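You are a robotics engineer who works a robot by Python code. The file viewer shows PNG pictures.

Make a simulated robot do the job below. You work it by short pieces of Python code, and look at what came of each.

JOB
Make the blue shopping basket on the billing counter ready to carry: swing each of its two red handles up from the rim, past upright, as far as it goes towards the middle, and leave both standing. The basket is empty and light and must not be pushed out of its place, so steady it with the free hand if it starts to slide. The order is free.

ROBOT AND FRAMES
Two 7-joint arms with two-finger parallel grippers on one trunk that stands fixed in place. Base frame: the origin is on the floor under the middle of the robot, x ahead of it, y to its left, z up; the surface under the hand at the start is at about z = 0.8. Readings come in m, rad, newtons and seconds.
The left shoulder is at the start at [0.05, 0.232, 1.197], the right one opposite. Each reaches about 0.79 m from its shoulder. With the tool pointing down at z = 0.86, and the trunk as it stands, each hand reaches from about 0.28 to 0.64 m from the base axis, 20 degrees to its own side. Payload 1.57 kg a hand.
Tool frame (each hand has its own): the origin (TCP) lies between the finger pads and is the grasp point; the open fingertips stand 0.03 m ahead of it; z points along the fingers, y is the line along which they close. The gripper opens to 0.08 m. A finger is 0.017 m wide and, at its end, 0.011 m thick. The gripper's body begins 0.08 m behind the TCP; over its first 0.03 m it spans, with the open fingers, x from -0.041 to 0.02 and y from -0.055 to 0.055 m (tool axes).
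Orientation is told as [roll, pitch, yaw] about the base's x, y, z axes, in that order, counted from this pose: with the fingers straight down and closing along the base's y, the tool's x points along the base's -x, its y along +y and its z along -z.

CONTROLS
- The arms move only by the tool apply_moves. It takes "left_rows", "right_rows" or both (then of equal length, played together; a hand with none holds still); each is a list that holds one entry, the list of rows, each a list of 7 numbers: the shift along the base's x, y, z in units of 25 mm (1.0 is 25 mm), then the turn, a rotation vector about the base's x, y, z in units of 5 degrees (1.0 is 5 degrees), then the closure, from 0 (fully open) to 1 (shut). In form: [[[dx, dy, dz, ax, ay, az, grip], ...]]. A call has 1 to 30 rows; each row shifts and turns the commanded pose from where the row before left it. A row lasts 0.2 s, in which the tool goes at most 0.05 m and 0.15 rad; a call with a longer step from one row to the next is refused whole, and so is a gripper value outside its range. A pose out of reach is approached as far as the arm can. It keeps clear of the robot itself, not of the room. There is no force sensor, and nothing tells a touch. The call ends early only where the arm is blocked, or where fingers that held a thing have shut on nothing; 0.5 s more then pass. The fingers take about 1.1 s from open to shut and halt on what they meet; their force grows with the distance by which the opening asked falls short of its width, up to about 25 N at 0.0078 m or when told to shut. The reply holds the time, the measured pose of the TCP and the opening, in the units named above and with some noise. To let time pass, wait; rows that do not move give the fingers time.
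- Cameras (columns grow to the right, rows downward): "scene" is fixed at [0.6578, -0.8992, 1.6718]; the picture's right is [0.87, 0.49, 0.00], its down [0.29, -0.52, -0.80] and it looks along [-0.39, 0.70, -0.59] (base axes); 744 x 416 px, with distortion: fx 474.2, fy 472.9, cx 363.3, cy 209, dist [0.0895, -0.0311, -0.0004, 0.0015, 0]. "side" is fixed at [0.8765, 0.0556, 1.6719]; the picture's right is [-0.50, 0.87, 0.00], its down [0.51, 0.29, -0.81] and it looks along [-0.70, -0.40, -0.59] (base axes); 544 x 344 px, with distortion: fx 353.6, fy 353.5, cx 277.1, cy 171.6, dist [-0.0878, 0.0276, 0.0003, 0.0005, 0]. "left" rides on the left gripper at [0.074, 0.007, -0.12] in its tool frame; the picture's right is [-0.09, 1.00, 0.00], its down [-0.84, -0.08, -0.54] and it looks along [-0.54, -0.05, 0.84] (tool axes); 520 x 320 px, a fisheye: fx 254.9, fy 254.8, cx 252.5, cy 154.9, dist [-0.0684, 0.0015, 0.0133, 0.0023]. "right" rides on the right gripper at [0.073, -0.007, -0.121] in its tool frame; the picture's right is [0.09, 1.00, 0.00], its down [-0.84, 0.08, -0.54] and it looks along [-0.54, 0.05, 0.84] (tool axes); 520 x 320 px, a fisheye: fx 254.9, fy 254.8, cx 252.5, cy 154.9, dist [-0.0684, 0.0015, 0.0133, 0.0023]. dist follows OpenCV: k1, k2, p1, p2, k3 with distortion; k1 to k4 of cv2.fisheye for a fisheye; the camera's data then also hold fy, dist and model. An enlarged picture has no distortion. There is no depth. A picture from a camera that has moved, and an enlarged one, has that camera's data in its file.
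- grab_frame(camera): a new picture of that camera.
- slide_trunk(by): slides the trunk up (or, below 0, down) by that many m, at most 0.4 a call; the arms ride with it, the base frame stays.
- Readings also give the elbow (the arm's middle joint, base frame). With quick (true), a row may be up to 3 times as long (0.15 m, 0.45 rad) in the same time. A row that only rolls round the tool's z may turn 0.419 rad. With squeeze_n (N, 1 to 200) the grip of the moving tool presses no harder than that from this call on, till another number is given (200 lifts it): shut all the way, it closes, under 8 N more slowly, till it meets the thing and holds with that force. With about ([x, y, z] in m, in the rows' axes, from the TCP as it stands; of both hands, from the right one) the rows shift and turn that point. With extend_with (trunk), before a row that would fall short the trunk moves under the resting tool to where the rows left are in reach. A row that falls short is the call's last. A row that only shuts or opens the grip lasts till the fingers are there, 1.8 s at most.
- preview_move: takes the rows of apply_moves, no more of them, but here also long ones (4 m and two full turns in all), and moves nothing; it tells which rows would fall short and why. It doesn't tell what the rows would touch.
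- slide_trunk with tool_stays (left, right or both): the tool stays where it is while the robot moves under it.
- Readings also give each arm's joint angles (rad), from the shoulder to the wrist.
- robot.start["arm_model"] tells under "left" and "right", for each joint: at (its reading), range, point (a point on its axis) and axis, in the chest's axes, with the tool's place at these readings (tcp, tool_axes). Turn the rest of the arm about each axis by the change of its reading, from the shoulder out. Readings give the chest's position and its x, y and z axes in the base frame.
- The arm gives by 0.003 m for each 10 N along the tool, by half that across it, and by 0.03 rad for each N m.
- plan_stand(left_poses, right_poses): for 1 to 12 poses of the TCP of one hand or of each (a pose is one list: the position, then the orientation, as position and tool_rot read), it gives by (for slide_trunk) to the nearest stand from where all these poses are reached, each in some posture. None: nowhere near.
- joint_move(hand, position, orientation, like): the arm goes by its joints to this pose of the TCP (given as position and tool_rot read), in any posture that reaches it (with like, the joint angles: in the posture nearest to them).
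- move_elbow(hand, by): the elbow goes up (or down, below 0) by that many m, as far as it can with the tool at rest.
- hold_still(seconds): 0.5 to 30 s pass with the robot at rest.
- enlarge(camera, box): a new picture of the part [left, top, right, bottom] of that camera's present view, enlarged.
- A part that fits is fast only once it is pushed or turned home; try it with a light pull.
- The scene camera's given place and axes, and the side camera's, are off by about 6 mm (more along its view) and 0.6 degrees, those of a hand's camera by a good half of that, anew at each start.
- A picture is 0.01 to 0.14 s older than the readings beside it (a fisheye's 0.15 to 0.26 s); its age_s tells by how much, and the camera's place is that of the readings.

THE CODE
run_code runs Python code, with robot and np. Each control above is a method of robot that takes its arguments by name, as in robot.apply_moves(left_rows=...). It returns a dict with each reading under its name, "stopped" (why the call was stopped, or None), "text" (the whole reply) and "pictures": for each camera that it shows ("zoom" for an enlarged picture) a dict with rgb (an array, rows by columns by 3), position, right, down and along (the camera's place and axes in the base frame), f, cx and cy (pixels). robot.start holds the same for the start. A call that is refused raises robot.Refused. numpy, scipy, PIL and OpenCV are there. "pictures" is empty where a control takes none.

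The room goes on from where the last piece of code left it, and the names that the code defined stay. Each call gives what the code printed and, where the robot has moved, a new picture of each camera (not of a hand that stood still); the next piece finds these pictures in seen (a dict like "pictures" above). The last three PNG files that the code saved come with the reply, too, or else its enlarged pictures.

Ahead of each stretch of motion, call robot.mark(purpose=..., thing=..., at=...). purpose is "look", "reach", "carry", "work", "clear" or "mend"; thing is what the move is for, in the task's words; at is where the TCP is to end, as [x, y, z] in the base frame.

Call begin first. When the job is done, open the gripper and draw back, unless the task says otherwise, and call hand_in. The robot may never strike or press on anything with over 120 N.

Request:
begin()

```text
The code runs in /workdir/runs/start0.
time: 0.0
left_position: [0.2828, -0.0314, 1.3685]
left_tool_rot: [0.0, 0.001, 0.0]
left_opening: 0.0799
left_joint angles: [2.557, -0.003, -1.508, 1.073, -0.654, 2.011, -1.81]
left_elbow: [0.2104, 0.212, 1.4448]
right_position: [0.3314, -0.4624, 1.3199]
right_tool_rot: [-0.002, -0.003, 0.001]
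right_opening: 0.0801
right_joint angles: [2.306, -0.115, 1.36, 1.255, 0.904, 2.011, 1.766]
right_elbow: [0.2682, -0.2203, 1.3965]
trunk travel left (down, up): [-0.365, 0.078]
chest position: [-0.0006, -0.0003, 1.1981]
chest axes: [[1.0, 0.0, 0.0], [0.0, 1.0, 0.0], [0.0, 0.0, 1.0]]
at 0 s; pictures: scene, right, left, side
```

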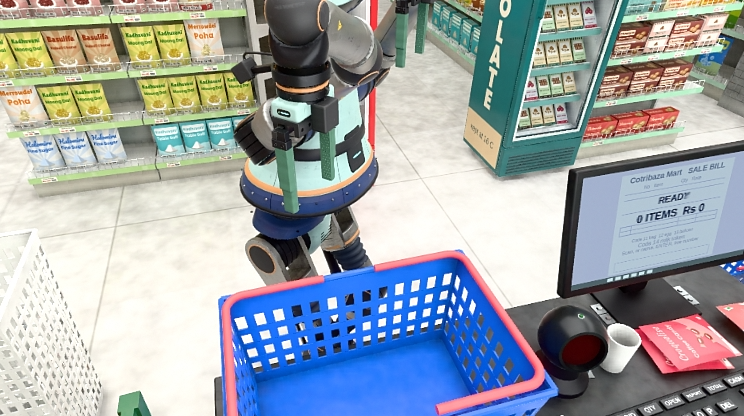

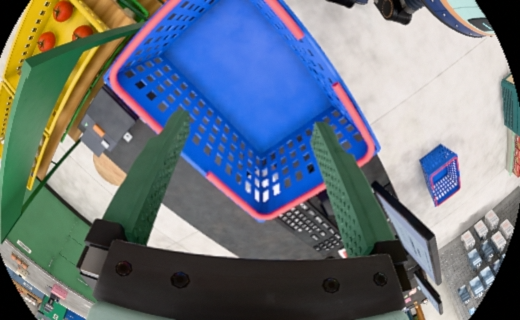

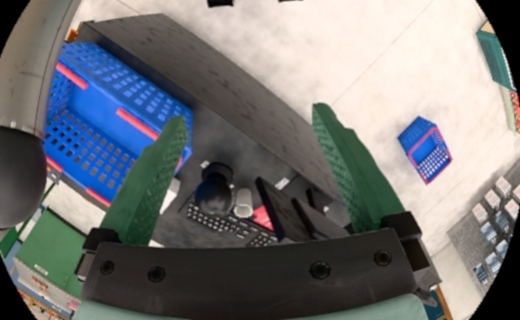

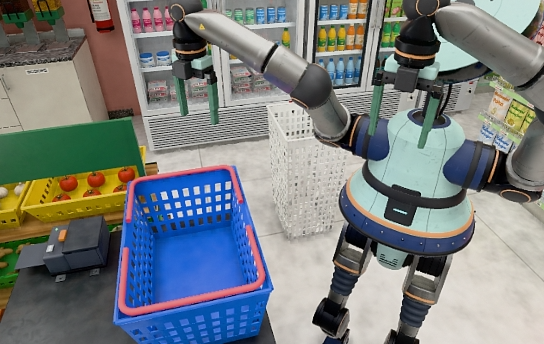

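```python
from PIL import Image
print(robot.start.keys())
for k,v in robot.start['pictures'].items():
    print(k,{a:b for a,b in v.items() if a!='rgb'})
print(robot.start['arm_model'])
Z={}
Z['s1']=robot.enlarge(camera='side',box=[90,150,290,344])['pictures']['zoom']
Z['c1']=robot.enlarge(camera='scene',box=[200,230,400,416])['pictures']['zoom']
Z['c2']=robot.enlarge(camera='scene',box=[370,230,570,416])['pictures']['zoom']
for k,v in Z.items():
    print(k,v['rgb'].shape,{a:b for a,b in v.items() if a!='rgb'})
    Image.fromarray(v['rgb']).save(k+'.png')
```

```text
dict_keys(['stopped', 'text', 'time', 'left_position', 'left_tool_rot', 'left_opening', 'left_joint angles', 'left_elbow', 'right_position', 'right_tool_rot', 'right_opening', 'right_joint angles', 'right_elbow', 'trunk travel left (down, up)', 'chest position', 'chest axes', 'pictures', 'arm_model'])
scene {'position': array([ 0.6578, -0.8992,  1.6718]), 'right': array([0.8726, 0.4885, 0.    ]), 'down': array([ 0.2906, -0.5191, -0.8038]), 'along': array([-0.3927,  0.7013, -0.5949]), 'f': 474.2, 'cx': 363.3, 'cy': 209.0, 'fy': 472.9, 'dist': array([ 0.0895, -0.0311, -0.0004,  0.0015,  0.    ]), 'model': 'radial', 'age_s': 0.035}
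right {'position': array([ 0.2575, -0.4677,  1.4399]), 'right': array([-0.0931,  0.9957, -0.0016]), 'down': array([0.8359, 0.079 , 0.5432]), 'along': array([ 0.541 ,  0.0492, -0.8396]), 'f': 254.9, 'cx': 252.5, 'cy': 154.9, 'fy': 254.8, 'dist': array([-0.0684,  0.0015,  0.0133,  0.0023]), 'model': 'fisheye', 'age_s': 0.187}
left {'position': array([ 0.2089, -0.023 ,  1.4885]), 'right': array([ 9.150e-02,  9.958e-01, -6.000e-04]), 'down': array([ 0.8367, -0.0766,  0.5424]), 'along': array([ 0.5401, -0.0501, -0.8401]), 'f': 254.9, 'cx': 252.5, 'cy': 154.9, 'fy': 254.8, 'dist': array([-0.0684,  0.0015,  0.0133,  0.0023]), 'model': 'fisheye', 'age_s': 0.23}
side {'position': array([0.8765, 0.0556, 1.6719]), 'right': array([-0.4972,  0.8676,  0.    ]), 'down': array([ 0.508 ,  0.2911, -0.8106]), 'along': array([-0.7034, -0.403 , -0.5855]), 'f': 353.6, 'cx': 277.1, 'cy': 171.6, 'fy': 353.5, 'dist': array([-0.0878,  0.0276,  0.0003,  0.0005,  0.    ]), 'model': 'radial', 'age_s': 0.094}
{'left': {'at': [2.55708, -0.00419, -1.50727, 1.07373, -0.65432, 2.00992, -1.81008], 'range': [[-1.15192, 2.96706], [-0.40143, 2.56563], [-2.56563, 2.56563], [0.03491, 2.51327], [-2.86234, 2.86234], [-2.00713, 2.00713], [-3.00197, 3.00197]], 'point': [[0.05, 0.1677, 0.0], [0.05, 0.2321, 0.0], [0.0987, 0.2317, 0.0737], [0.2114, 0.2109, 0.2462], [0.2412, 0.1402, 0.2994], [0.2828, -0.0302, 0.3818], [0.2828, -0.0302, 0.3268]], 'axis': [[0.0, -1.0, 0.0], [-0.834, 0.0, 0.5517], [-0.5517, 0.0041, -0.834], [0.8322, -0.0634, -0.5508], [-0.2146, 0.8792, -0.4254], [0.9715, 0.2371, 0.0], [-0.0001, 0.0002, 1.0]], 'slides': [False, False, False, False, False, False, False], 'tcp': [0.2828, -0.0303, 0.1718], 'tool_axes': [[-1.0, -0.0001, -0.0001], [-0.0001, 1.0, -0.0002], [0.0001, -0.0002, -1.0]]}, 'right': {'at':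 [2.30488, -0.11572, 1.35961, 1.25437, 0.90338, 2.00992, 1.76715], 'range': [[-1.15192, 2.96706], [-0.40143, 2.56563], [-2.56563, 2.56563], [0.03491, 2.51327], [-2.86234, 2.86234], [-2.00713, 2.00713], [-3.00197, 3.00197]], 'point': [[0.05, -0.1677, 0.0], [0.05, -0.2321, 0.0], [0.1152, -0.2219, 0.0588], [0.2661, -0.2175, 0.2006], [0.2965, -0.2902, 0.2507], [0.3305, -0.4621, 0.3335], [0.3306, -0.4622, 0.2785]], 'axis': [[0.0, -1.0, 0.0], [0.6699, 0.0, -0.7425], [0.7375, 0.1155, 0.6654], [0.673, -0.2082, -0.7098], [0.1758, -0.8871, 0.4269], [0.9808, 0.1948, 0.0008], [0.0012, -0.0017, -1.0]], 'slides': [False, False, False, False, False, False, False], 'tcp': [0.3308, -0.4624, 0.1235], 'tool_axes': [[-1.0, 0.0003, -0.0012], [0.0003, 1.0, -0.0017], [0.0012, -0.0017, -1.0]]}}
s1 (346, 544, 3) {'position': array([0.8765, 0.0556, 1.6719]), 'right': array([-0.4972,  0.8676,  0.    ]), 'down': array([ 0.508 ,  0.2911, -0.8106]), 'along': array([-0.7034, -0.403 , -0.5855]), 'f': 605.3, 'cx': 427.7, 'cy': 37.9, 'age_s': 0.094}
c1 (417, 744, 3) {'position': array([ 0.6578, -0.8992,  1.6718]), 'right': array([0.8726, 0.4885, 0.    ]), 'down': array([ 0.2906, -0.5191, -0.8038]), 'along': array([-0.3927,  0.7013, -0.5949]), 'f': 1077.5, 'cx': 514.2, 'cy': -47.6, 'age_s': 0.035}
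c2 (417, 744, 3) {'position': array([ 0.6578, -0.8992,  1.6718]), 'right': array([0.8726, 0.4885, 0.    ]), 'down': array([ 0.2906, -0.5191, -0.8038]), 'along': array([-0.3927,  0.7013, -0.5949]), 'f': 1076.2, 'cx': 134.0, 'cy': -47.2, 'age_s': 0.035}
at 0 s; pictures: s1.png, c1.png, c2.png
```

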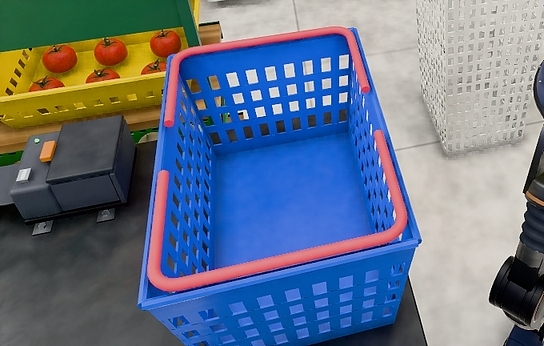

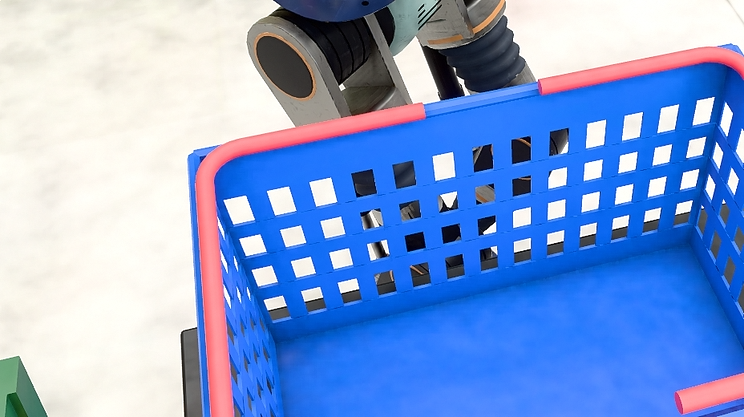

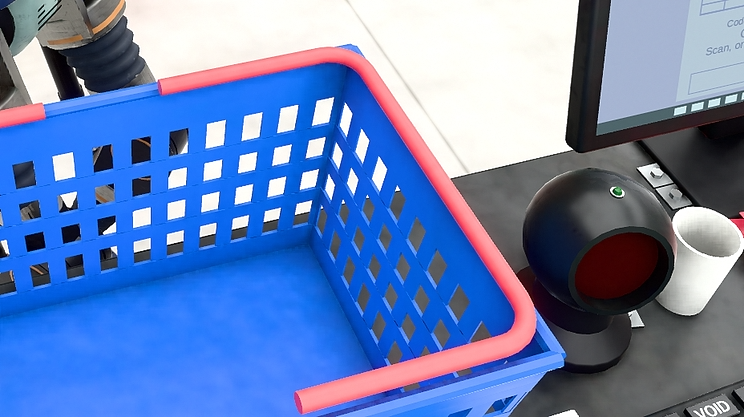

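```python
import cv2
def ray(p,uv):
    uv=np.array(uv,float)
    K=np.array([[p['f'],0,p['cx']],[0,p.get('fy',p['f']),p['cy']],[0,0,1]])
    if 'dist' in p and p.get('model')=='fisheye':
        n=cv2.fisheye.undistortPoints(uv.reshape(1,1,2),K,np.array(p['dist'],float)).ravel()
    elif 'dist' in p:
        n=cv2.undistortPoints(uv.reshape(1,1,2),K,np.array(p['dist'],float)).ravel()
    else:
        n=np.array([(uv[0]-p['cx'])/p['f'],(uv[1]-p['cy'])/p['f']])
    d=n[0]*np.array(p['right'])+n[1]*np.array(p['down'])+np.array(p['along'])
    return np.array(p['position'],float),d/np.linalg.norm(d)
def proj(p,X):
    X=np.atleast_2d(np.array(X,float))-p['position']
    c=np.stack([X@p['right'],X@p['down'],X@p['along']],1)
    K=np.array([[p['f'],0,p['cx']],[0,p.get('fy',p['f']),p['cy']],[0,0,1]])
    if 'dist' in p and p.get('model')=='fisheye':
        r=np.hypot(c[:,0],c[:,1]); th=np.arctan2(r,c[:,2]);k=p['dist']
        td=th*(1+k[0]*th**2+k[1]*th**4+k[2]*th**6+k[3]*th**8)
        return np.stack([K[0,0]*td*c[:,0]/r+K[0,2],K[1,1]*td*c[:,1]/r+K[1,2]],1)
    d=np.array(p['dist'],float) if 'dist' in p else np.zeros(5)
    return cv2.projectPoints(c.reshape(-1,1,3),np.zeros(3),np.zeros(3),K,d)[0].reshape(-1,2)
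def tri(*obs):
    A=np.zeros((3,3));b=np.zeros(3);R=[ray(p,uv) for p,uv in obs]
    for o,d in R:
        M=np.eye(3)-np.outer(d,d);A+=M;b+=M@o
    X=np.linalg.solve(A,b)
    return X,[float(np.linalg.norm(np.cross(X-o,d))) for o,d in R]
def onz(p,uv,z):
    o,d=ray(p,uv);return o+d*(z-o[2])/d[2]
np.set_printoptions(precision=4,suppress=True)
print('Ahinge near',tri((Z['s1'],(366,91)),(Z['c1'],(424,111))))
print('Bhinge near',tri((Z['s1'],(379,132)),(Z['c1'],(540,87))))
print('Bhinge far',tri((Z['s1'],(164,172)),(Z['c2'],(299,402))))
print('corner B far',tri((Z['s1'],(138,304)),(Z['c2'],(565,355))))
print('corner B near',tri((Z['s1'],(421,240)),(Z['c2'],(355,44))))
print('corner A near',tri((Z['s1'],(356,27)),(Z['c1'],(189,153))))
Z['s2']=robot.enlarge(camera='side',box=[110,155,255,245])['pictures']['zoom']
Z['s3']=robot.enlarge(camera='side',box=[105,235,280,344])['pictures']['zoom']
Z['r1']=robot.enlarge(camera='right',box=[90,0,400,230])['pictures']['zoom']
for k in ['s2','s3','r1']:
    v=Z[k]
    print(k,v['rgb'].shape,{a:b for a,b in v.items() if a!='rgb'})
    Image.fromarray(v['rgb']).resize((v['rgb'].shape[1]*2,v['rgb'].shape[0]*2),Image.LANCZOS).save(k+'.png')
```

```text
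Ahinge near (array([ 0.2914, -0.3895,  1.046 ]), [0.0040957334864099425, 0.004095733486410051])
Bhinge near (array([ 0.3601, -0.3198,  1.0479]), [0.003076678460203884, 0.003076678460203733])
Bhinge far (array([ 0.569 , -0.5266,  1.0503]), [0.0032022302433364607, 0.0032022302433365184])
corner B far (array([ 0.709 , -0.4058,  1.0414]), [0.005391418893638301, 0.005391418893638437])
corner B near (array([ 0.4811, -0.1778,  1.0381]), [0.0037928162555507616, 0.0037928162555507946])
corner A near (array([ 0.1488, -0.5118,  1.039 ]), [0.0020607562240697688, 0.0020607562240696296])
s2 (346, 544, 3) {'position': array([0.8765, 0.0556, 1.6719]), 'right': array([-0.4972,  0.8676,  0.    ]), 'down': array([ 0.508 ,  0.2911, -0.8106]), 'along': array([-0.7034, -0.403 , -0.5855]), 'f': 1292.0, 'cx': 624.7, 'cy': 66.5, 'age_s': 0.094}
s3 (346, 544, 3) {'position': array([0.8765, 0.0556, 1.6719]), 'right': array([-0.4972,  0.8676,  0.    ]), 'down': array([ 0.508 ,  0.2911, -0.8106]), 'along': array([-0.7034, -0.403 , -0.5855]), 'f': 1057.2, 'cx': 535.1, 'cy': -190.3, 'age_s': 0.094}
r1 (520, 520, 3) {'position': array([ 0.2575, -0.4677,  1.4399]), 'right': array([-0.0931,  0.9957, -0.0016]), 'down': array([0.8359, 0.079 , 0.5432]), 'along': array([ 0.541 ,  0.0492, -0.8396]), 'f': 290.0, 'cx': 278.5, 'cy': 338.6, 'age_s': 0.187}
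at 0 s; pictures: s2.png, s3.png, r1.png
```

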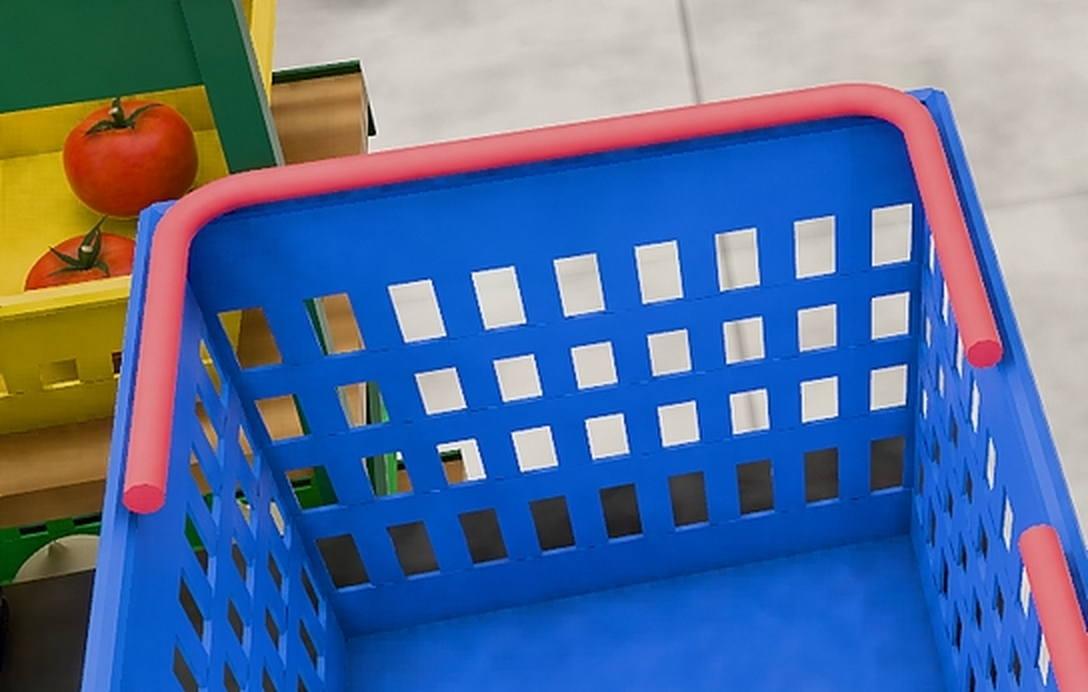

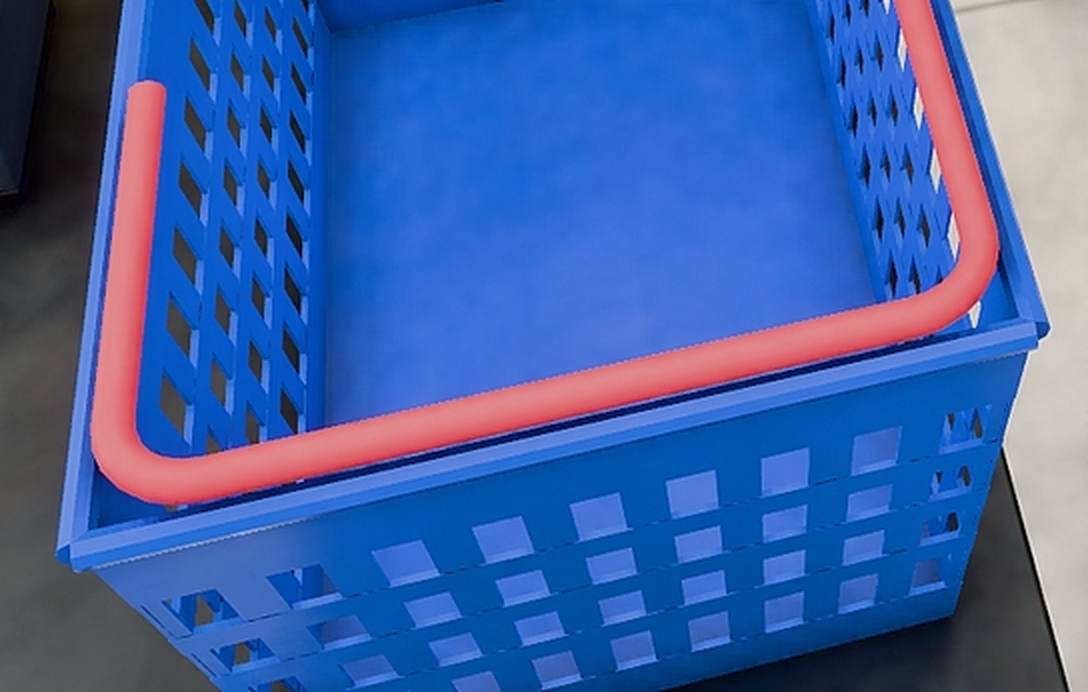

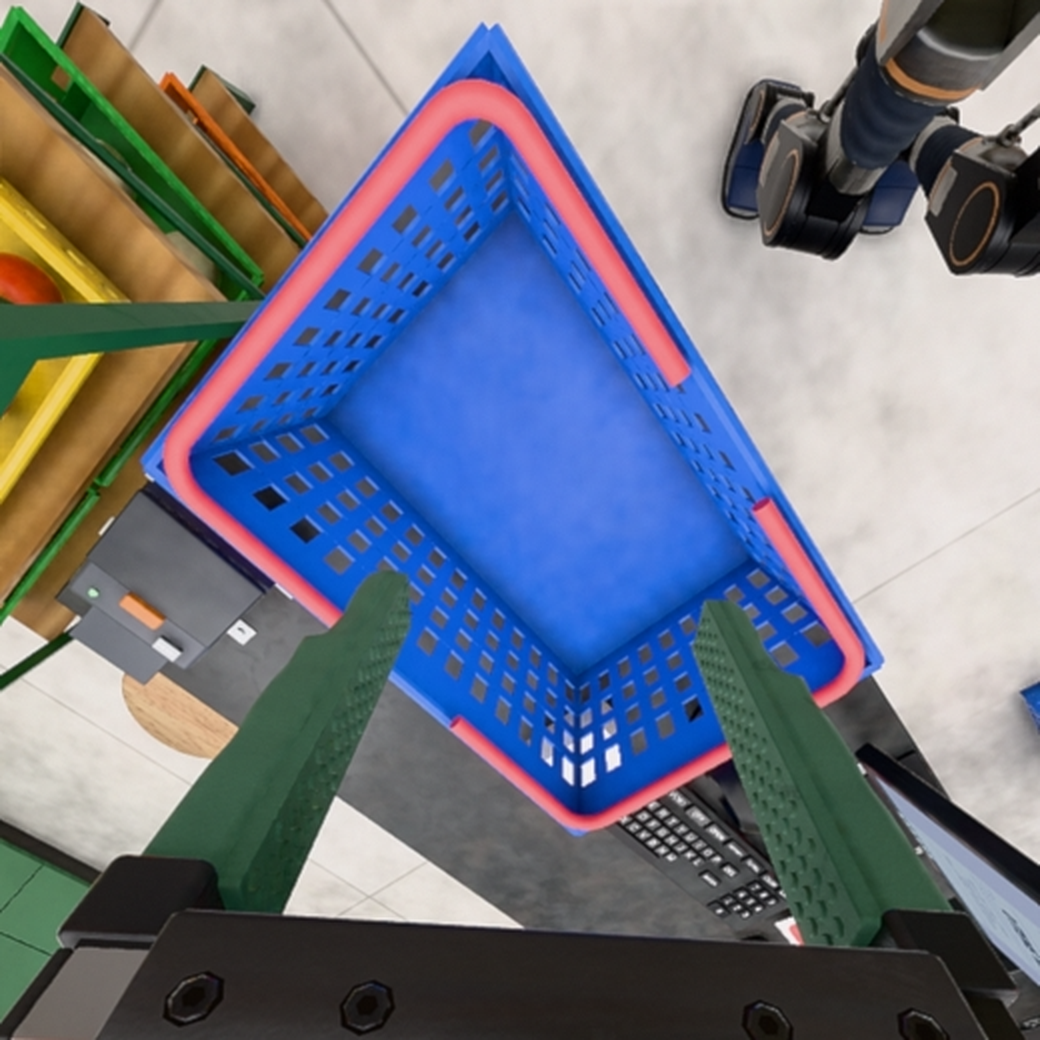

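```python
from scipy.optimize import least_squares
from scipy.spatial.transform import Rotation as Rot
def redmask(rgb):
    r,g,b=[rgb[...,i].astype(float) for i in range(3)]
    hsv=cv2.cvtColor(rgb,cv2.COLOR_RGB2HSV)
    return ((hsv[...,0]>160)|(hsv[...,0]<2))&(hsv[...,1]>75)&(r>130)&(r>b+15)
def rays(p,uv):
    uv=np.array(uv,float).reshape(-1,1,2)
    K=np.array([[p['f'],0,p['cx']],[0,p.get('fy',p['f']),p['cy']],[0,0,1]])
    if 'dist' in p and p.get('model')=='fisheye':
        n=cv2.fisheye.undistortPoints(uv,K,np.array(p['dist'],float)).reshape(-1,2)
    else:
        n=cv2.undistortPoints(uv,K,np.array(p.get('dist',np.zeros(5)),float)).reshape(-1,2)
    d=n[:,:1]*np.array(p['right'])+n[:,1:]*np.array(p['down'])+np.array(p['along'])
    return np.array(p['position'],float),d/np.linalg.norm(d,axis=1,keepdims=True)
def hcurve(g,s,th):
    cx,cy,yaw,z,a,w,L,rc,rt=g
    u=np.array([np.cos(yaw),np.sin(yaw),0]);v=np.array([np.sin(yaw),-np.cos(yaw),0]);k=np.array([0,0,1.])
    pts=[(0,-w)]+[(L-rc+rc*np.sin(t),-w+rc-rc*np.cos(t)) for t in np.linspace(0,np.pi/2,7)]
    pts=pts+[(l,-y) for l,y in pts[::-1]]
    e=s*u*np.cos(th)+k*np.sin(th)
    return np.array([np.array([cx,cy,z])+s*a*u+l*e+y*v for l,y in pts])
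def raydist(o,D,C):
    A=C[:-1]-o;E=C[1:]-C[:-1]
    Ap=A[None]-(D@A.T)[...,None]*D[:,None];Ep=E[None]-(D@E.T)[...,None]*D[:,None]
    t=np.clip(-(Ap*Ep).sum(2)/(Ep*Ep).sum(2),0,1)
    d=np.linalg.norm(Ap+t[...,None]*Ep,axis=2)
    i=d.argmin(1);n=np.arange(len(D))
    return d[n,i],i+t[n,i]
g0=np.array([0.429,-0.459,np.pi/4,1.048,0.049,0.147,0.17,0.03,0.009])
def overlay(p,g,ths,name,sc=2,extra=None):
    im=cv2.resize(p['rgb'],None,fx=sc,fy=sc,interpolation=cv2.INTER_CUBIC)
    for s,th in zip((-1,1),ths):
        C=hcurve(g,s,th);C=np.concatenate([np.linspace(C[i],C[i+1],8) for i in range(len(C)-1)])
        q=(proj(p,C)+0.5)*sc-0.5
        cv2.polylines(im,[q.round().astype(np.int32)],False,(255,255,0),1,cv2.LINE_AA)
    if extra is not None:
        for q in (proj(p,extra)+0.5)*sc-0.5: cv2.circle(im,tuple(int(x) for x in q.round()),3,(0,255,0),1)
    Image.fromarray(im).save(name)
def edges(p,g,ths,tol=0.022,step=3):
    m=redmask(p['rgb']).astype(np.uint8)
    m=cv2.morphologyEx(m,cv2.MORPH_OPEN,np.ones((2,2),np.uint8),anchor=(0,0)) if False else m
    M=cv2.resize(cv2.GaussianBlur(m.astype(np.float32),(0,0),0.8),None,fx=4,fy=4,interpolation=cv2.INTER_LINEAR)>0.5
    cs,_=cv2.findContours(M.astype(np.uint8),cv2.RETR_EXTERNAL,cv2.CHAIN_APPROX_NONE)
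    P=np.concatenate([c.reshape(-1,2)[::4*step] for c in cs if len(c)>200]);P=(P+0.5)/4-0.5
    h,w=m.shape;P=P[(P[:,0]>2)&(P[:,1]>2)&(P[:,0]<w-3)&(P[:,1]<h-3)]
    o,D=rays(p,P);out=[]
    for s,th in zip((-1,1),ths):
        d,t=raydist(o,D,hcurve(g,s,th))
        out.append(P[(d<tol)&(t>0.12)&(t<14.88)])
    return out
camof={'s':0,'c':1,'r':2}
E={k:edges(Z[k],g0,(0,0)) for k in ['s2','s3','c1','c2','r1']}
print({k:[len(x) for x in v] for k,v in E.items()})
def h2(x,y): return ((x+0.5)/2-0.5,(y+0.5)/2-0.5)
ends=[('s2',h2(984,352),-1,0),('s2',h2(145,497),-1,-1),('c1',(423,111),-1,0),('c1',(540,87),1,0),('c2',(299,402),1,-1),('r1',h2(762,507),1,0),('r1',h2(457,722),1,-1),('r1',h2(681,377),-1,0)]
def pert(o,D,x):
    return o+x[:3],Rot.from_rotvec(x[3:]).apply(D)
def res(x):
    g=x[:9];ths=x[9:11];cp=x[11:].reshape(3,6);r=[]
    for k,v in E.items():
        for s,th,P in zip((-1,1),ths,v):
            if len(P)==0: continue
            o,D=pert(*rays(Z[k],P),cp[camof[k[0]]])
            r.append((raydist(o,D,hcurve(g,s,th))[0]-g[8])/0.001*0.5)
    for k,uv,s,i in ends:
        o,D=pert(*rays(Z[k],[uv]),cp[camof[k[0]]])
        r.append(np.cross(hcurve(g,s,ths[(s+1)//2])[i]-o,D[0])/0.001)
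    r.append((cp/np.array([[.004]*3+[.007]*3]*2+[[.002]*3+[.004]*3])).ravel())
    return np.concatenate(r)
sol=least_squares(res,np.r_[g0,0,0,np.zeros(18)],loss='soft_l1',x_scale=0.01)
g=sol.x[:9];print(g,np.degrees(g[2]),np.degrees(sol.x[9:11]));cp=sol.x[11:].reshape(3,6);print(cp,np.std(sol.fun))
print(np.sqrt(np.diag(np.linalg.inv(sol.jac.T@sol.jac)))[:11])
def corr(p,x):
    q=dict(p);R=Rot.from_rotvec(x[3:]);q['position']=p['position']+x[:3]
    for k in ('right','down','along'): q[k]=R.apply(p[k])
    return q
overlay(corr(Z['r1'],cp[2]),g,sol.x[9:11],'o1.png')
Z['c3']=robot.enlarge(camera='scene',box=[205,275,305,335])['pictures']['zoom']
Z['c4']=robot.enlarge(camera='scene',box=[470,350,580,416])['pictures']['zoom']
for k in ['c3','c4']:
    v=Z[k];Image.fromarray(v['rgb']).resize((v['rgb'].shape[1]*2,v['rgb'].shape[0]*2),Image.LANCZOS).save(k+'.png')
```

```text
{'s2': [392, 29], 's3': [0, 492], 'c1': [298, 148], 'c2': [15, 438], 'r1': [301, 157]}
[ 0.4308 -0.4581  0.7862  1.0444  0.0504  0.147   0.1752  0.0303  0.0065] 45.0466339179146 [ 0.1443 -0.2055]
[[-0.0029 -0.0002 -0.0023  0.0021  0.0006 -0.0001]
 [-0.0009 -0.0024  0.0034 -0.0049 -0.007  -0.0054]
 [ 0.0009  0.0006 -0.0002 -0.0007 -0.0045  0.0016]] 0.1852861746741584
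[0.0023 0.0021 0.003  0.003  0.0005 0.0008 0.001  0.0005 0.0001 0.0049
 0.0045]
at 0 s; pictures: o1.png, c3.png, c4.png
```

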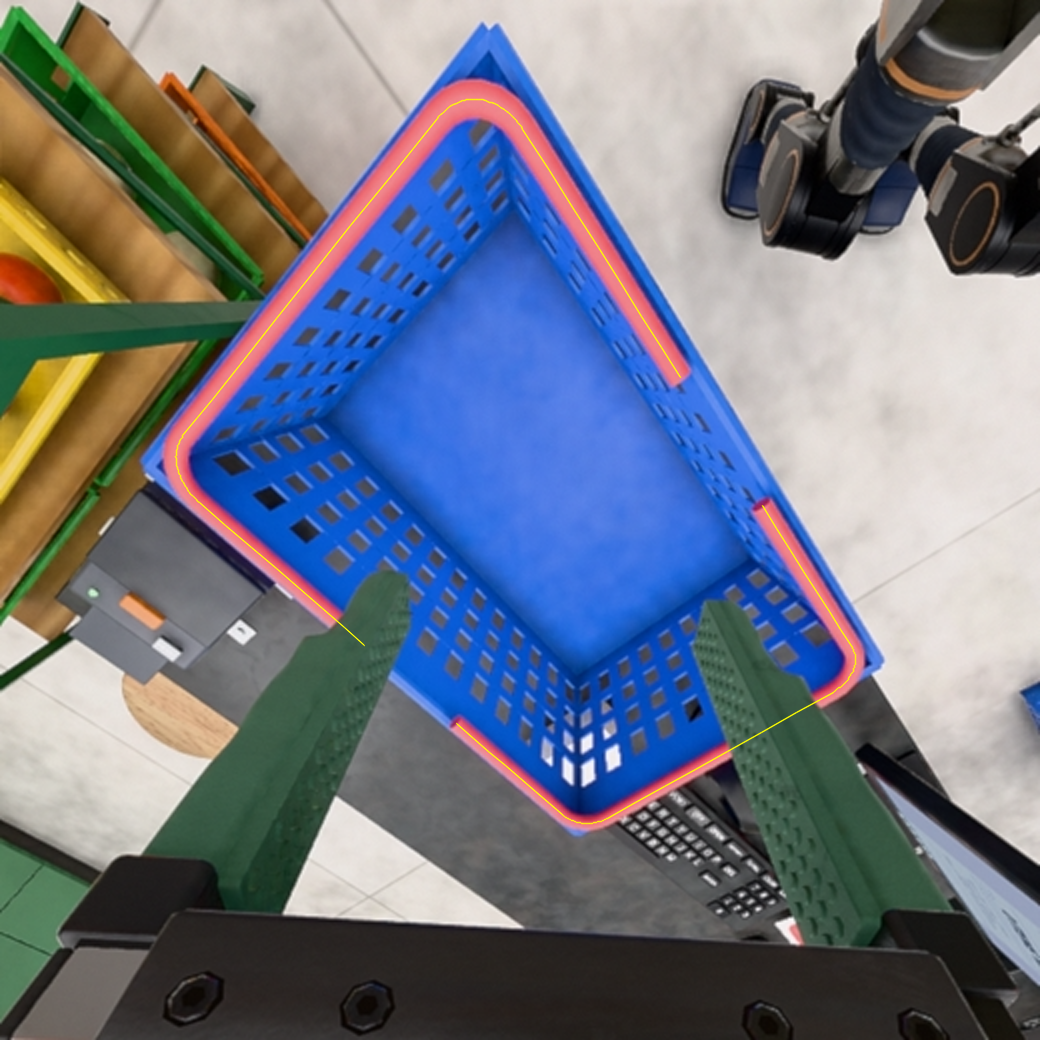

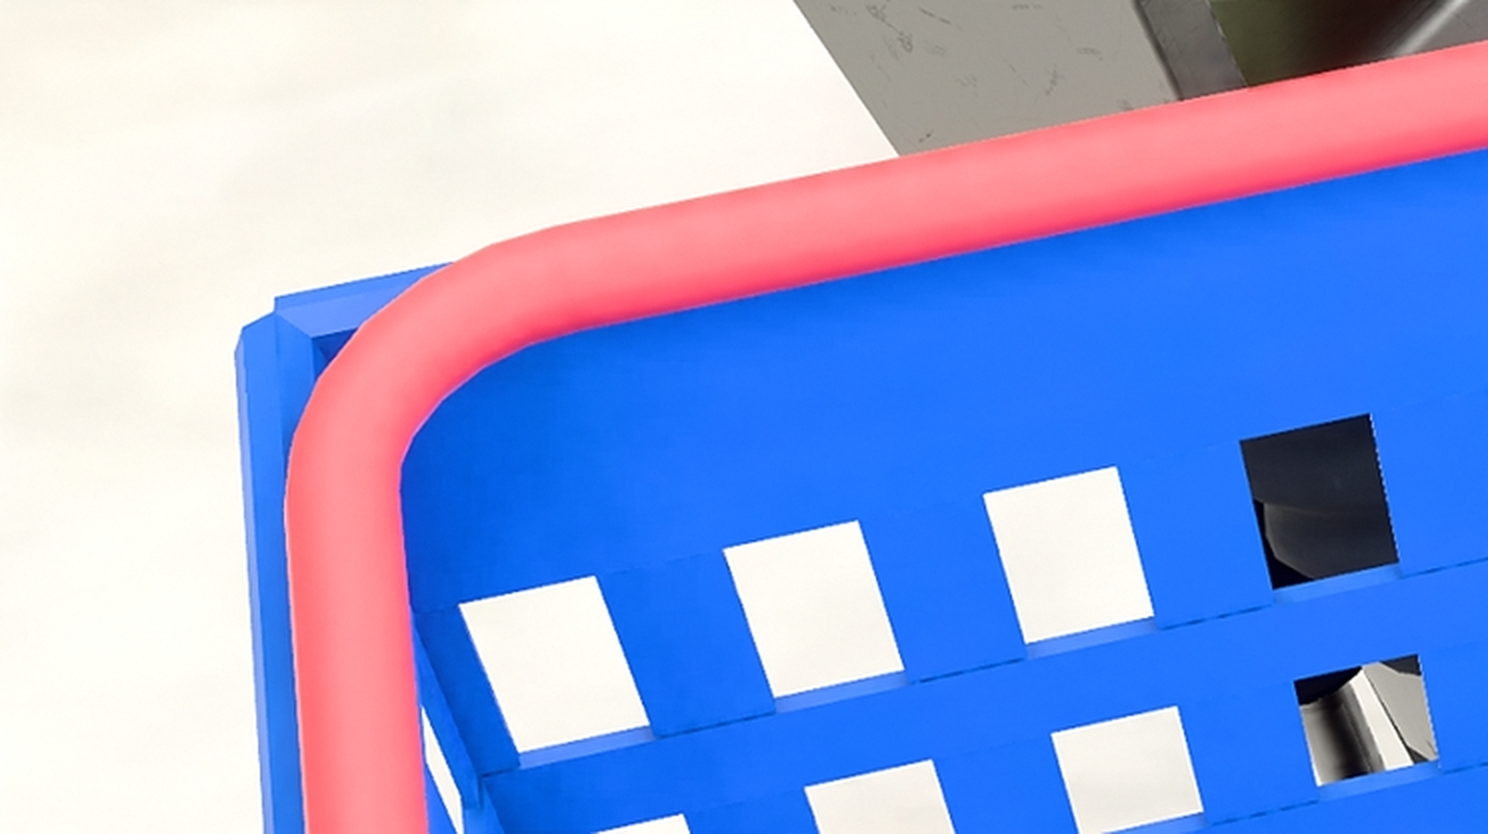

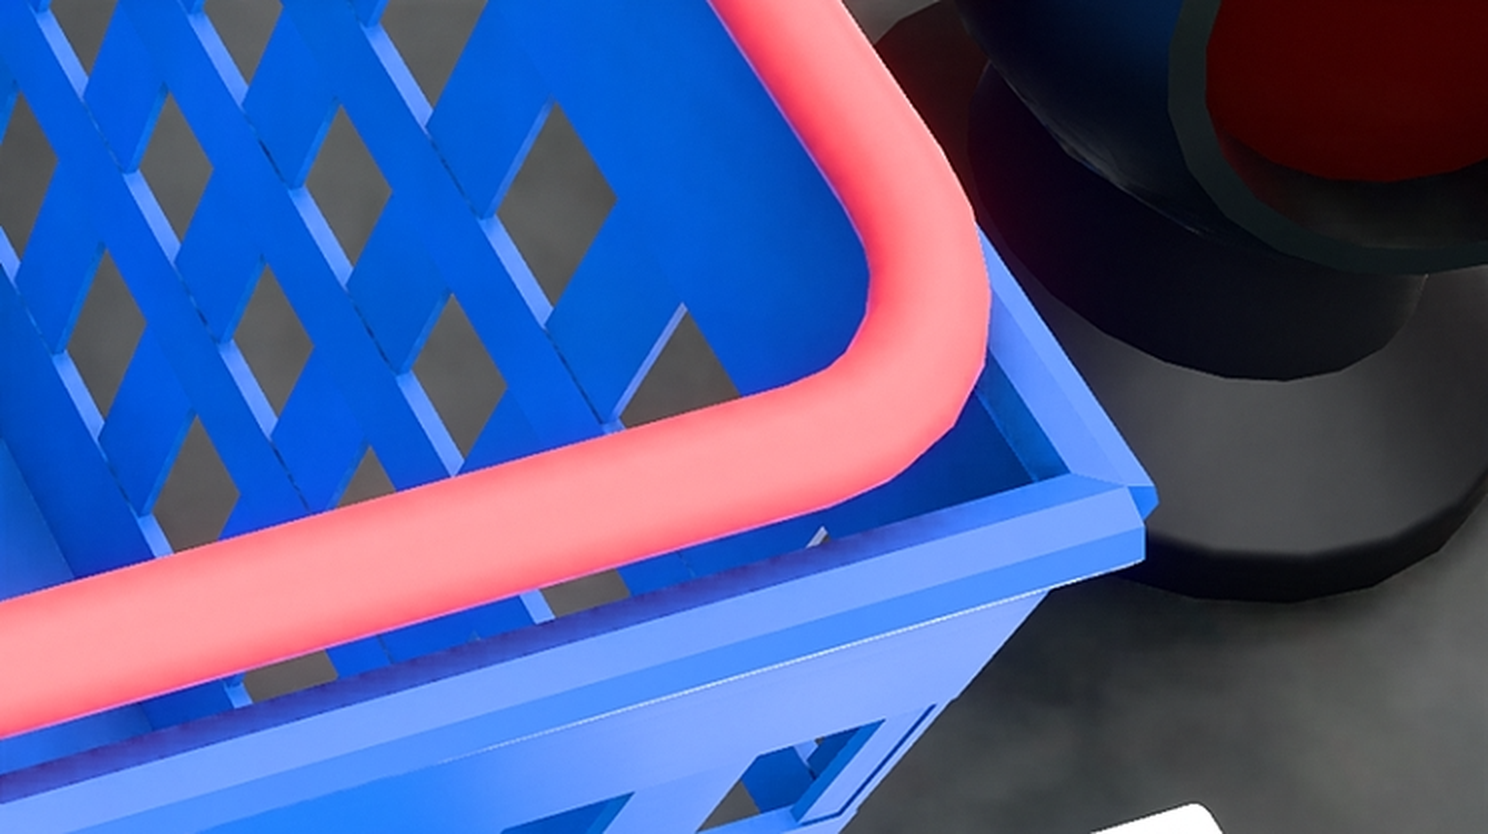

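```python
C=np.array([g[0],g[1],g[3]]);U=np.array([np.cos(g[2]),np.sin(g[2]),0]);V=np.array([np.sin(g[2]),-np.cos(g[2]),0]);K=np.array([0,0,1.])
def loc(X): X=np.array(X)-C;return np.array([X@U,X@V,X@K])
def cz(k): return corr(Z[k],cp[camof[k[0]]])
X,e=tri((cz('c4'),h2(1128,487)),(cz('s3'),h2(72,545)));print('B far top',loc(X),e)
X,e=tri((cz('c4'),h2(1070,474)),(cz('s3'),h2(86,535)));print('B far inner',loc(X),e)
X,e=tri((cz('c3'),h2(275,311)),(cz('r1'),h2(489,33)),(cz('s2'),h2(922,95)));print('A near top',loc(X),e)
X,e=tri((cz('c3'),h2(312,338)),(cz('r1'),h2(490,52)));print('A near inner',loc(X),e)
X,e=tri((cz('c1'),(277,341)),(cz('s1'),(349,131)),(cz('r1'),h2(512,208)));print('floor A near',loc(X),X,e)
X,e=tri((cz('c1'),(692,243)),(cz('r1'),h2(750,557)));print('floor B near',loc(X),X,e)
S=robot.start['pictures']
print('scanner',tri((S['scene'],(573,338)),(S['left'],(217,177))))
print('monitor top',tri((S['scene'],(570,169)),(S['left'],(257,178))),tri((S['scene'],(570,169)),(S['right'],(375,182))))
Z['r2']=robot.enlarge(camera='right',box=[130,90,370,240])['pictures']['zoom']
Z['c5']=robot.enlarge(camera='scene',box=[220,40,380,230])['pictures']['zoom']
Z['s4']=robot.enlarge(camera='side',box=[345,30,465,160])['pictures']['zoom']
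for k in ['r2','c5','s4']:
    v=Z[k];Image.fromarray(v['rgb']).resize((v['rgb'].shape[1]*2,v['rgb'].shape[0]*2),Image.LANCZOS).save(k+'.png')
```

```text
B far top [ 0.2335  0.1581 -0.0084] [0.00027772076865419803, 0.0002777207686544616]
B far inner [ 0.2293  0.1543 -0.0104] [0.0003219733561354203, 0.00032197335613557077]
A near top [-0.2321 -0.1559 -0.0068] [0.0013538474198555705, 0.0017350295857313824, 0.002867998088180009]
A near inner [-0.2282 -0.1539 -0.0093] [0.00041014409766571827, 0.0004101440976655662]
floor A near [-0.2012 -0.1269 -0.2308] [ 0.1989 -0.5109  0.8137] [0.001880147320627878, 0.001376897704213206, 0.0022803134029900376]
floor B near [ 0.2034 -0.1266 -0.2362] [ 0.485  -0.2247  0.8083] [0.001698063612798396, 0.0016980636127984239]
scanner (array([ 0.6979, -0.1659,  0.8811]), [0.02552489817503972, 0.025524898175039848])
monitor top (array([ 0.5666, -0.0192,  1.1333]), [0.06736383245995703, 0.06736383245995724]) (array([ 0.5702, -0.1651,  1.1697]), [0.0986838628184486, 0.09868386281844878])
at 0 s; pictures: r2.png, c5.png, s4.png
```

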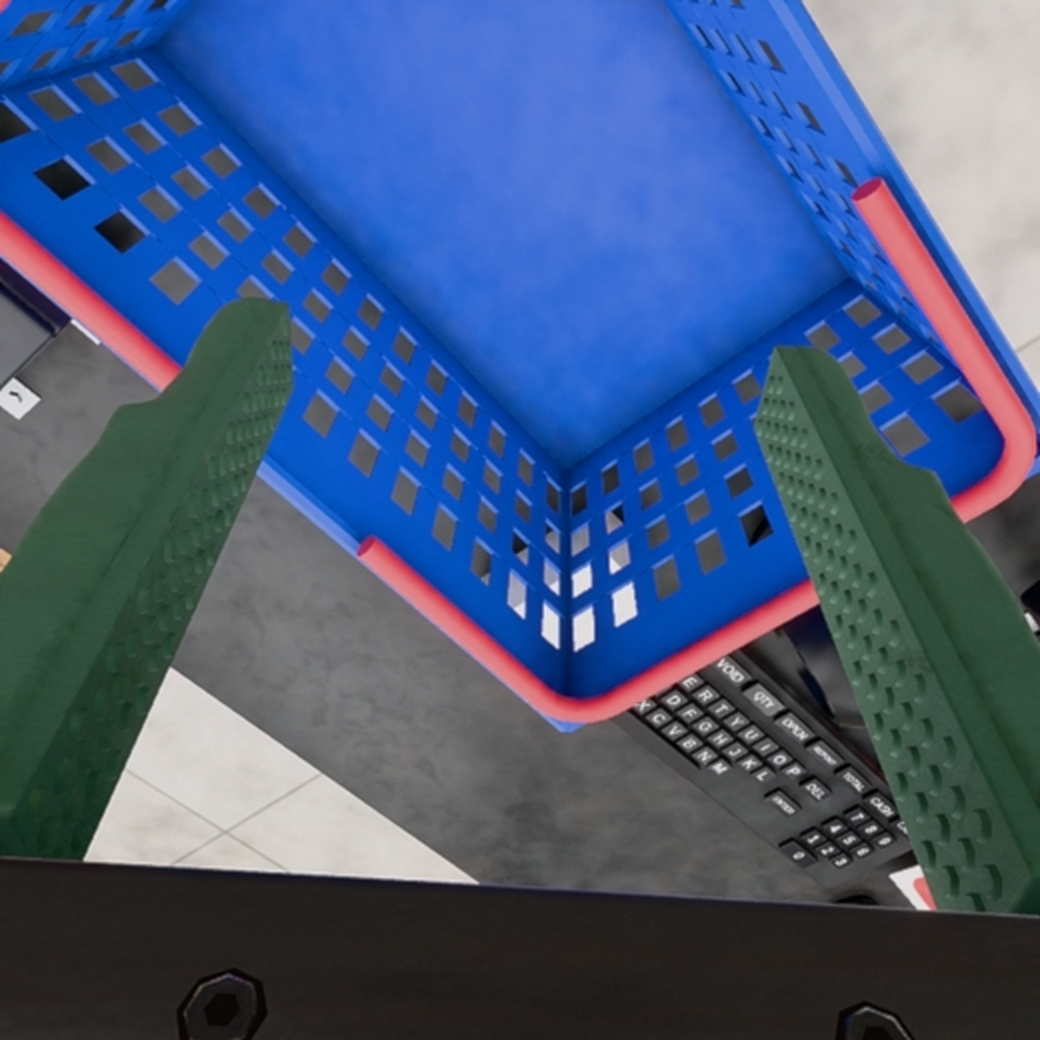

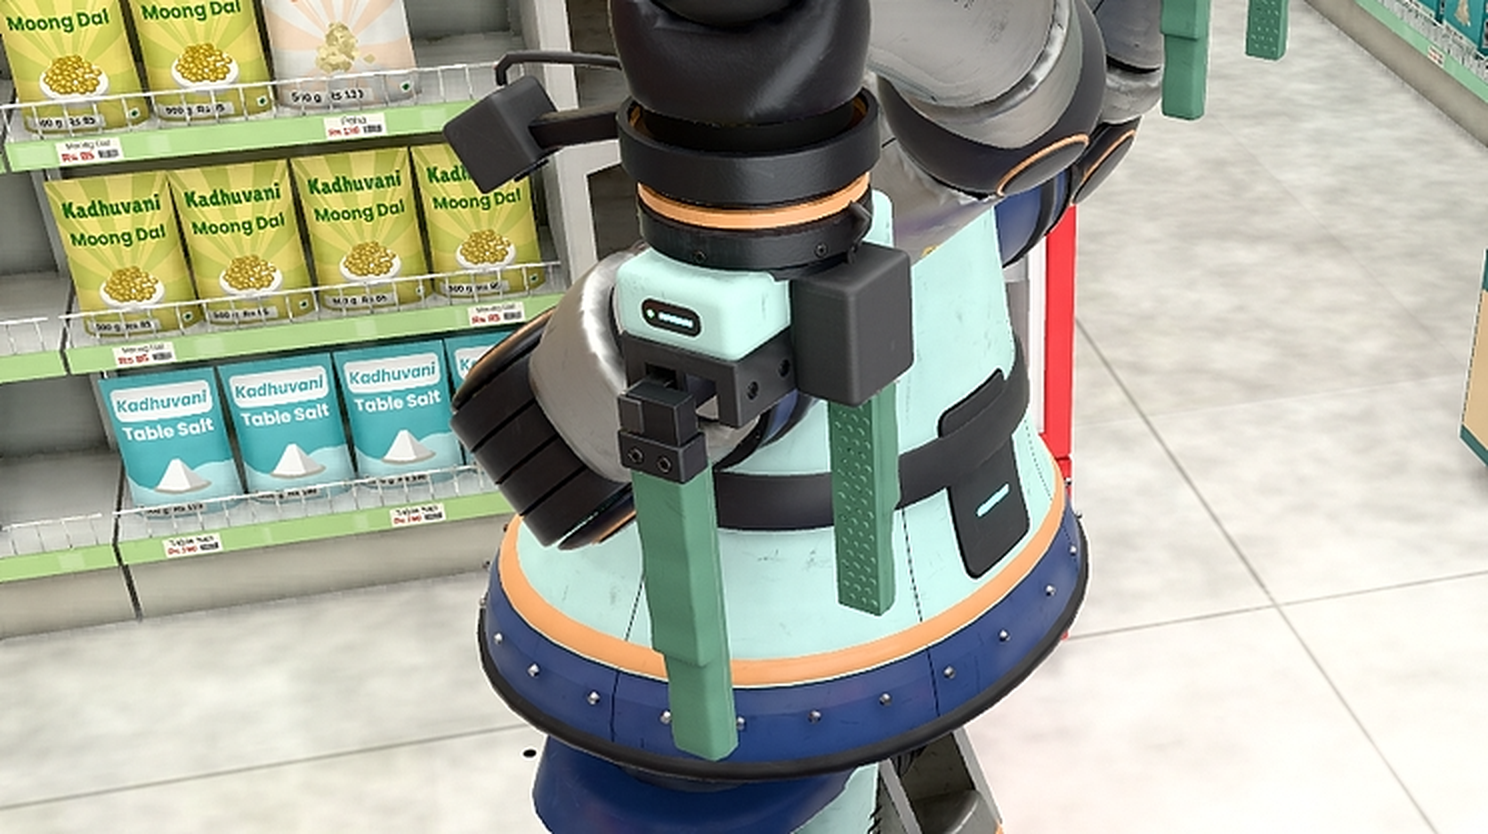

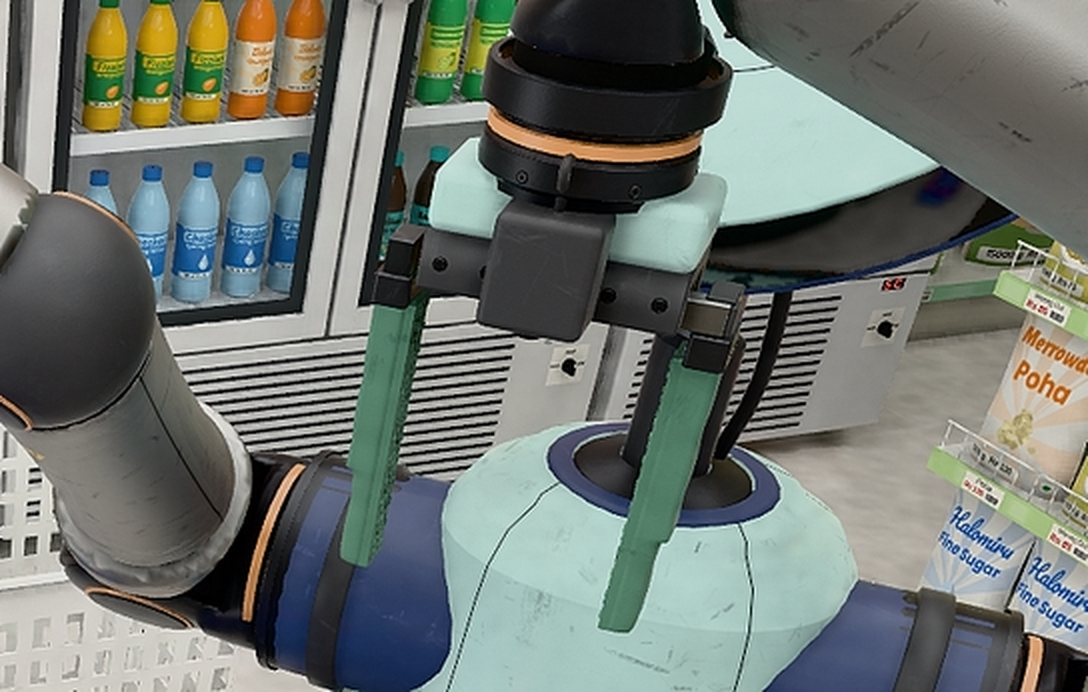

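```python
R0=Rot.from_matrix(np.diag([-1.,1,-1]))
def toolR(rpy): return Rot.from_euler('xyz',rpy)*R0
def rpyof(R): return (R*R0.inv()).as_euler('xyz')
def tips(st,h='right'):
    R=toolR(st[h+'_tool_rot']);p=np.array(st[h+'_position']);o=st[h+'_opening']/2
    return np.array([p+R.apply([x,s*(o+t),0.03]) for s in(-1,1) for t in (0,0.011) for x in(-.0085,.0085)])
st=robot.start
Z['c6']=robot.enlarge(camera='scene',box=[265,160,355,220])['pictures']['zoom']
Z['s5']=robot.enlarge(camera='side',box=[160,85,240,135])['pictures']['zoom']
for k in ['c6','s5','r2']: overlay(cz(k),g,(0,0),k+'o.png',extra=tips(st))
def pose(s,th,lean,depth,v=0,du=0,dz=0):
    # s: +1 handle B, -1 handle A; lean>0: fingers point outward
    th=np.radians(th);ph=np.radians(lean)
    bar=C+s*U*(g[4]+g[6]*np.cos(th)+du)+K*(g[6]*np.sin(th)+dz)+v*V
    z=s*U*np.sin(ph)-K*np.cos(ph);x=-V;y=np.cross(z,x)
    return bar-z*(0.03-depth),Rot.from_matrix(np.stack([x,y,z],1))
def mkrows(cur,poses,grips):
    rows=[];p,R=cur
    if np.isscalar(grips): grips=[grips]*len(poses)
    for (q,Q),gr in zip(poses,grips):
        rows.append([float(a) for a in np.r_[(q-p)/0.025,np.degrees((Q*R.inv()).as_rotvec())/5,gr]]);p,R=q,Q
    return rows
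cur=(np.array(st['right_position']),toolR(st['right_tool_rot']))
ps=[pose(1,0,25,-0.04),pose(1,0,25,0.01)]+[pose(1,t,25*(1-t/100),0.01) for t in (25,50,75,100,110)]+[pose(1,100,0,-0.04),pose(-1,60,10,-0.04),pose(-1,0,25,-0.04),pose(-1,0,25,0.01)]+[pose(-1,t,25*(1-t/100),0.01) for t in (25,50,75,100)]+[pose(-1,100,0,-0.06)]
print(robot.preview_move(right_rows=[mkrows(cur,ps,0.5)])['text'])
for p,R in ps: print(p,rpyof(R))
```

```text
right hand would fall short: row 3, 4, 5 (row 3: joint 7 at its end (1 is at the shoulder); short by 0.075 m and 0.105 rad; another posture of the arm reaches the last pose; with extend_with the robot looks for a place from which the rows are in reach)
[ 0.5694 -0.3194  1.1079] [ 0.4363  0.     -0.7846]
[ 0.5843 -0.3044  1.0626] [ 0.4363  0.     -0.7846]
[ 0.5741 -0.3146  1.1374] [ 0.3272  0.     -0.7846]
[ 0.543  -0.3458  1.1982] [ 0.2182  0.     -0.7846]
[ 0.497  -0.3919  1.2336] [ 0.1091  0.     -0.7846]
[ 0.445 -0.444  1.237] [ 0.      0.     -0.7846]
[ 0.4247 -0.4642  1.2291] [-0.0436  0.     -0.7846]
[ 0.445 -0.444  1.287] [ 0.      0.     -0.7846]
[ 0.3419 -0.5472  1.2651] [-0.1745  0.     -0.7846]
[ 0.2923 -0.5969  1.1079] [-0.4363  0.     -0.7846]
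[ 0.2774 -0.6118  1.0626] [-0.4363  0.     -0.7846]
[ 0.2876 -0.6016  1.1374] [-0.3272  0.     -0.7846]
[ 0.3187 -0.5704  1.1982] [-0.2182  0.     -0.7846]
[ 0.3647 -0.5243  1.2336] [-0.1091  0.     -0.7846]
[ 0.4167 -0.4722  1.237 ] [ 0.      0.     -0.7846]
[ 0.4167 -0.4722  1.307 ] [ 0.      0.     -0.7846]
at 0 s; pictures: scene, side, c6o.png, s5o.png, r2o.png
```

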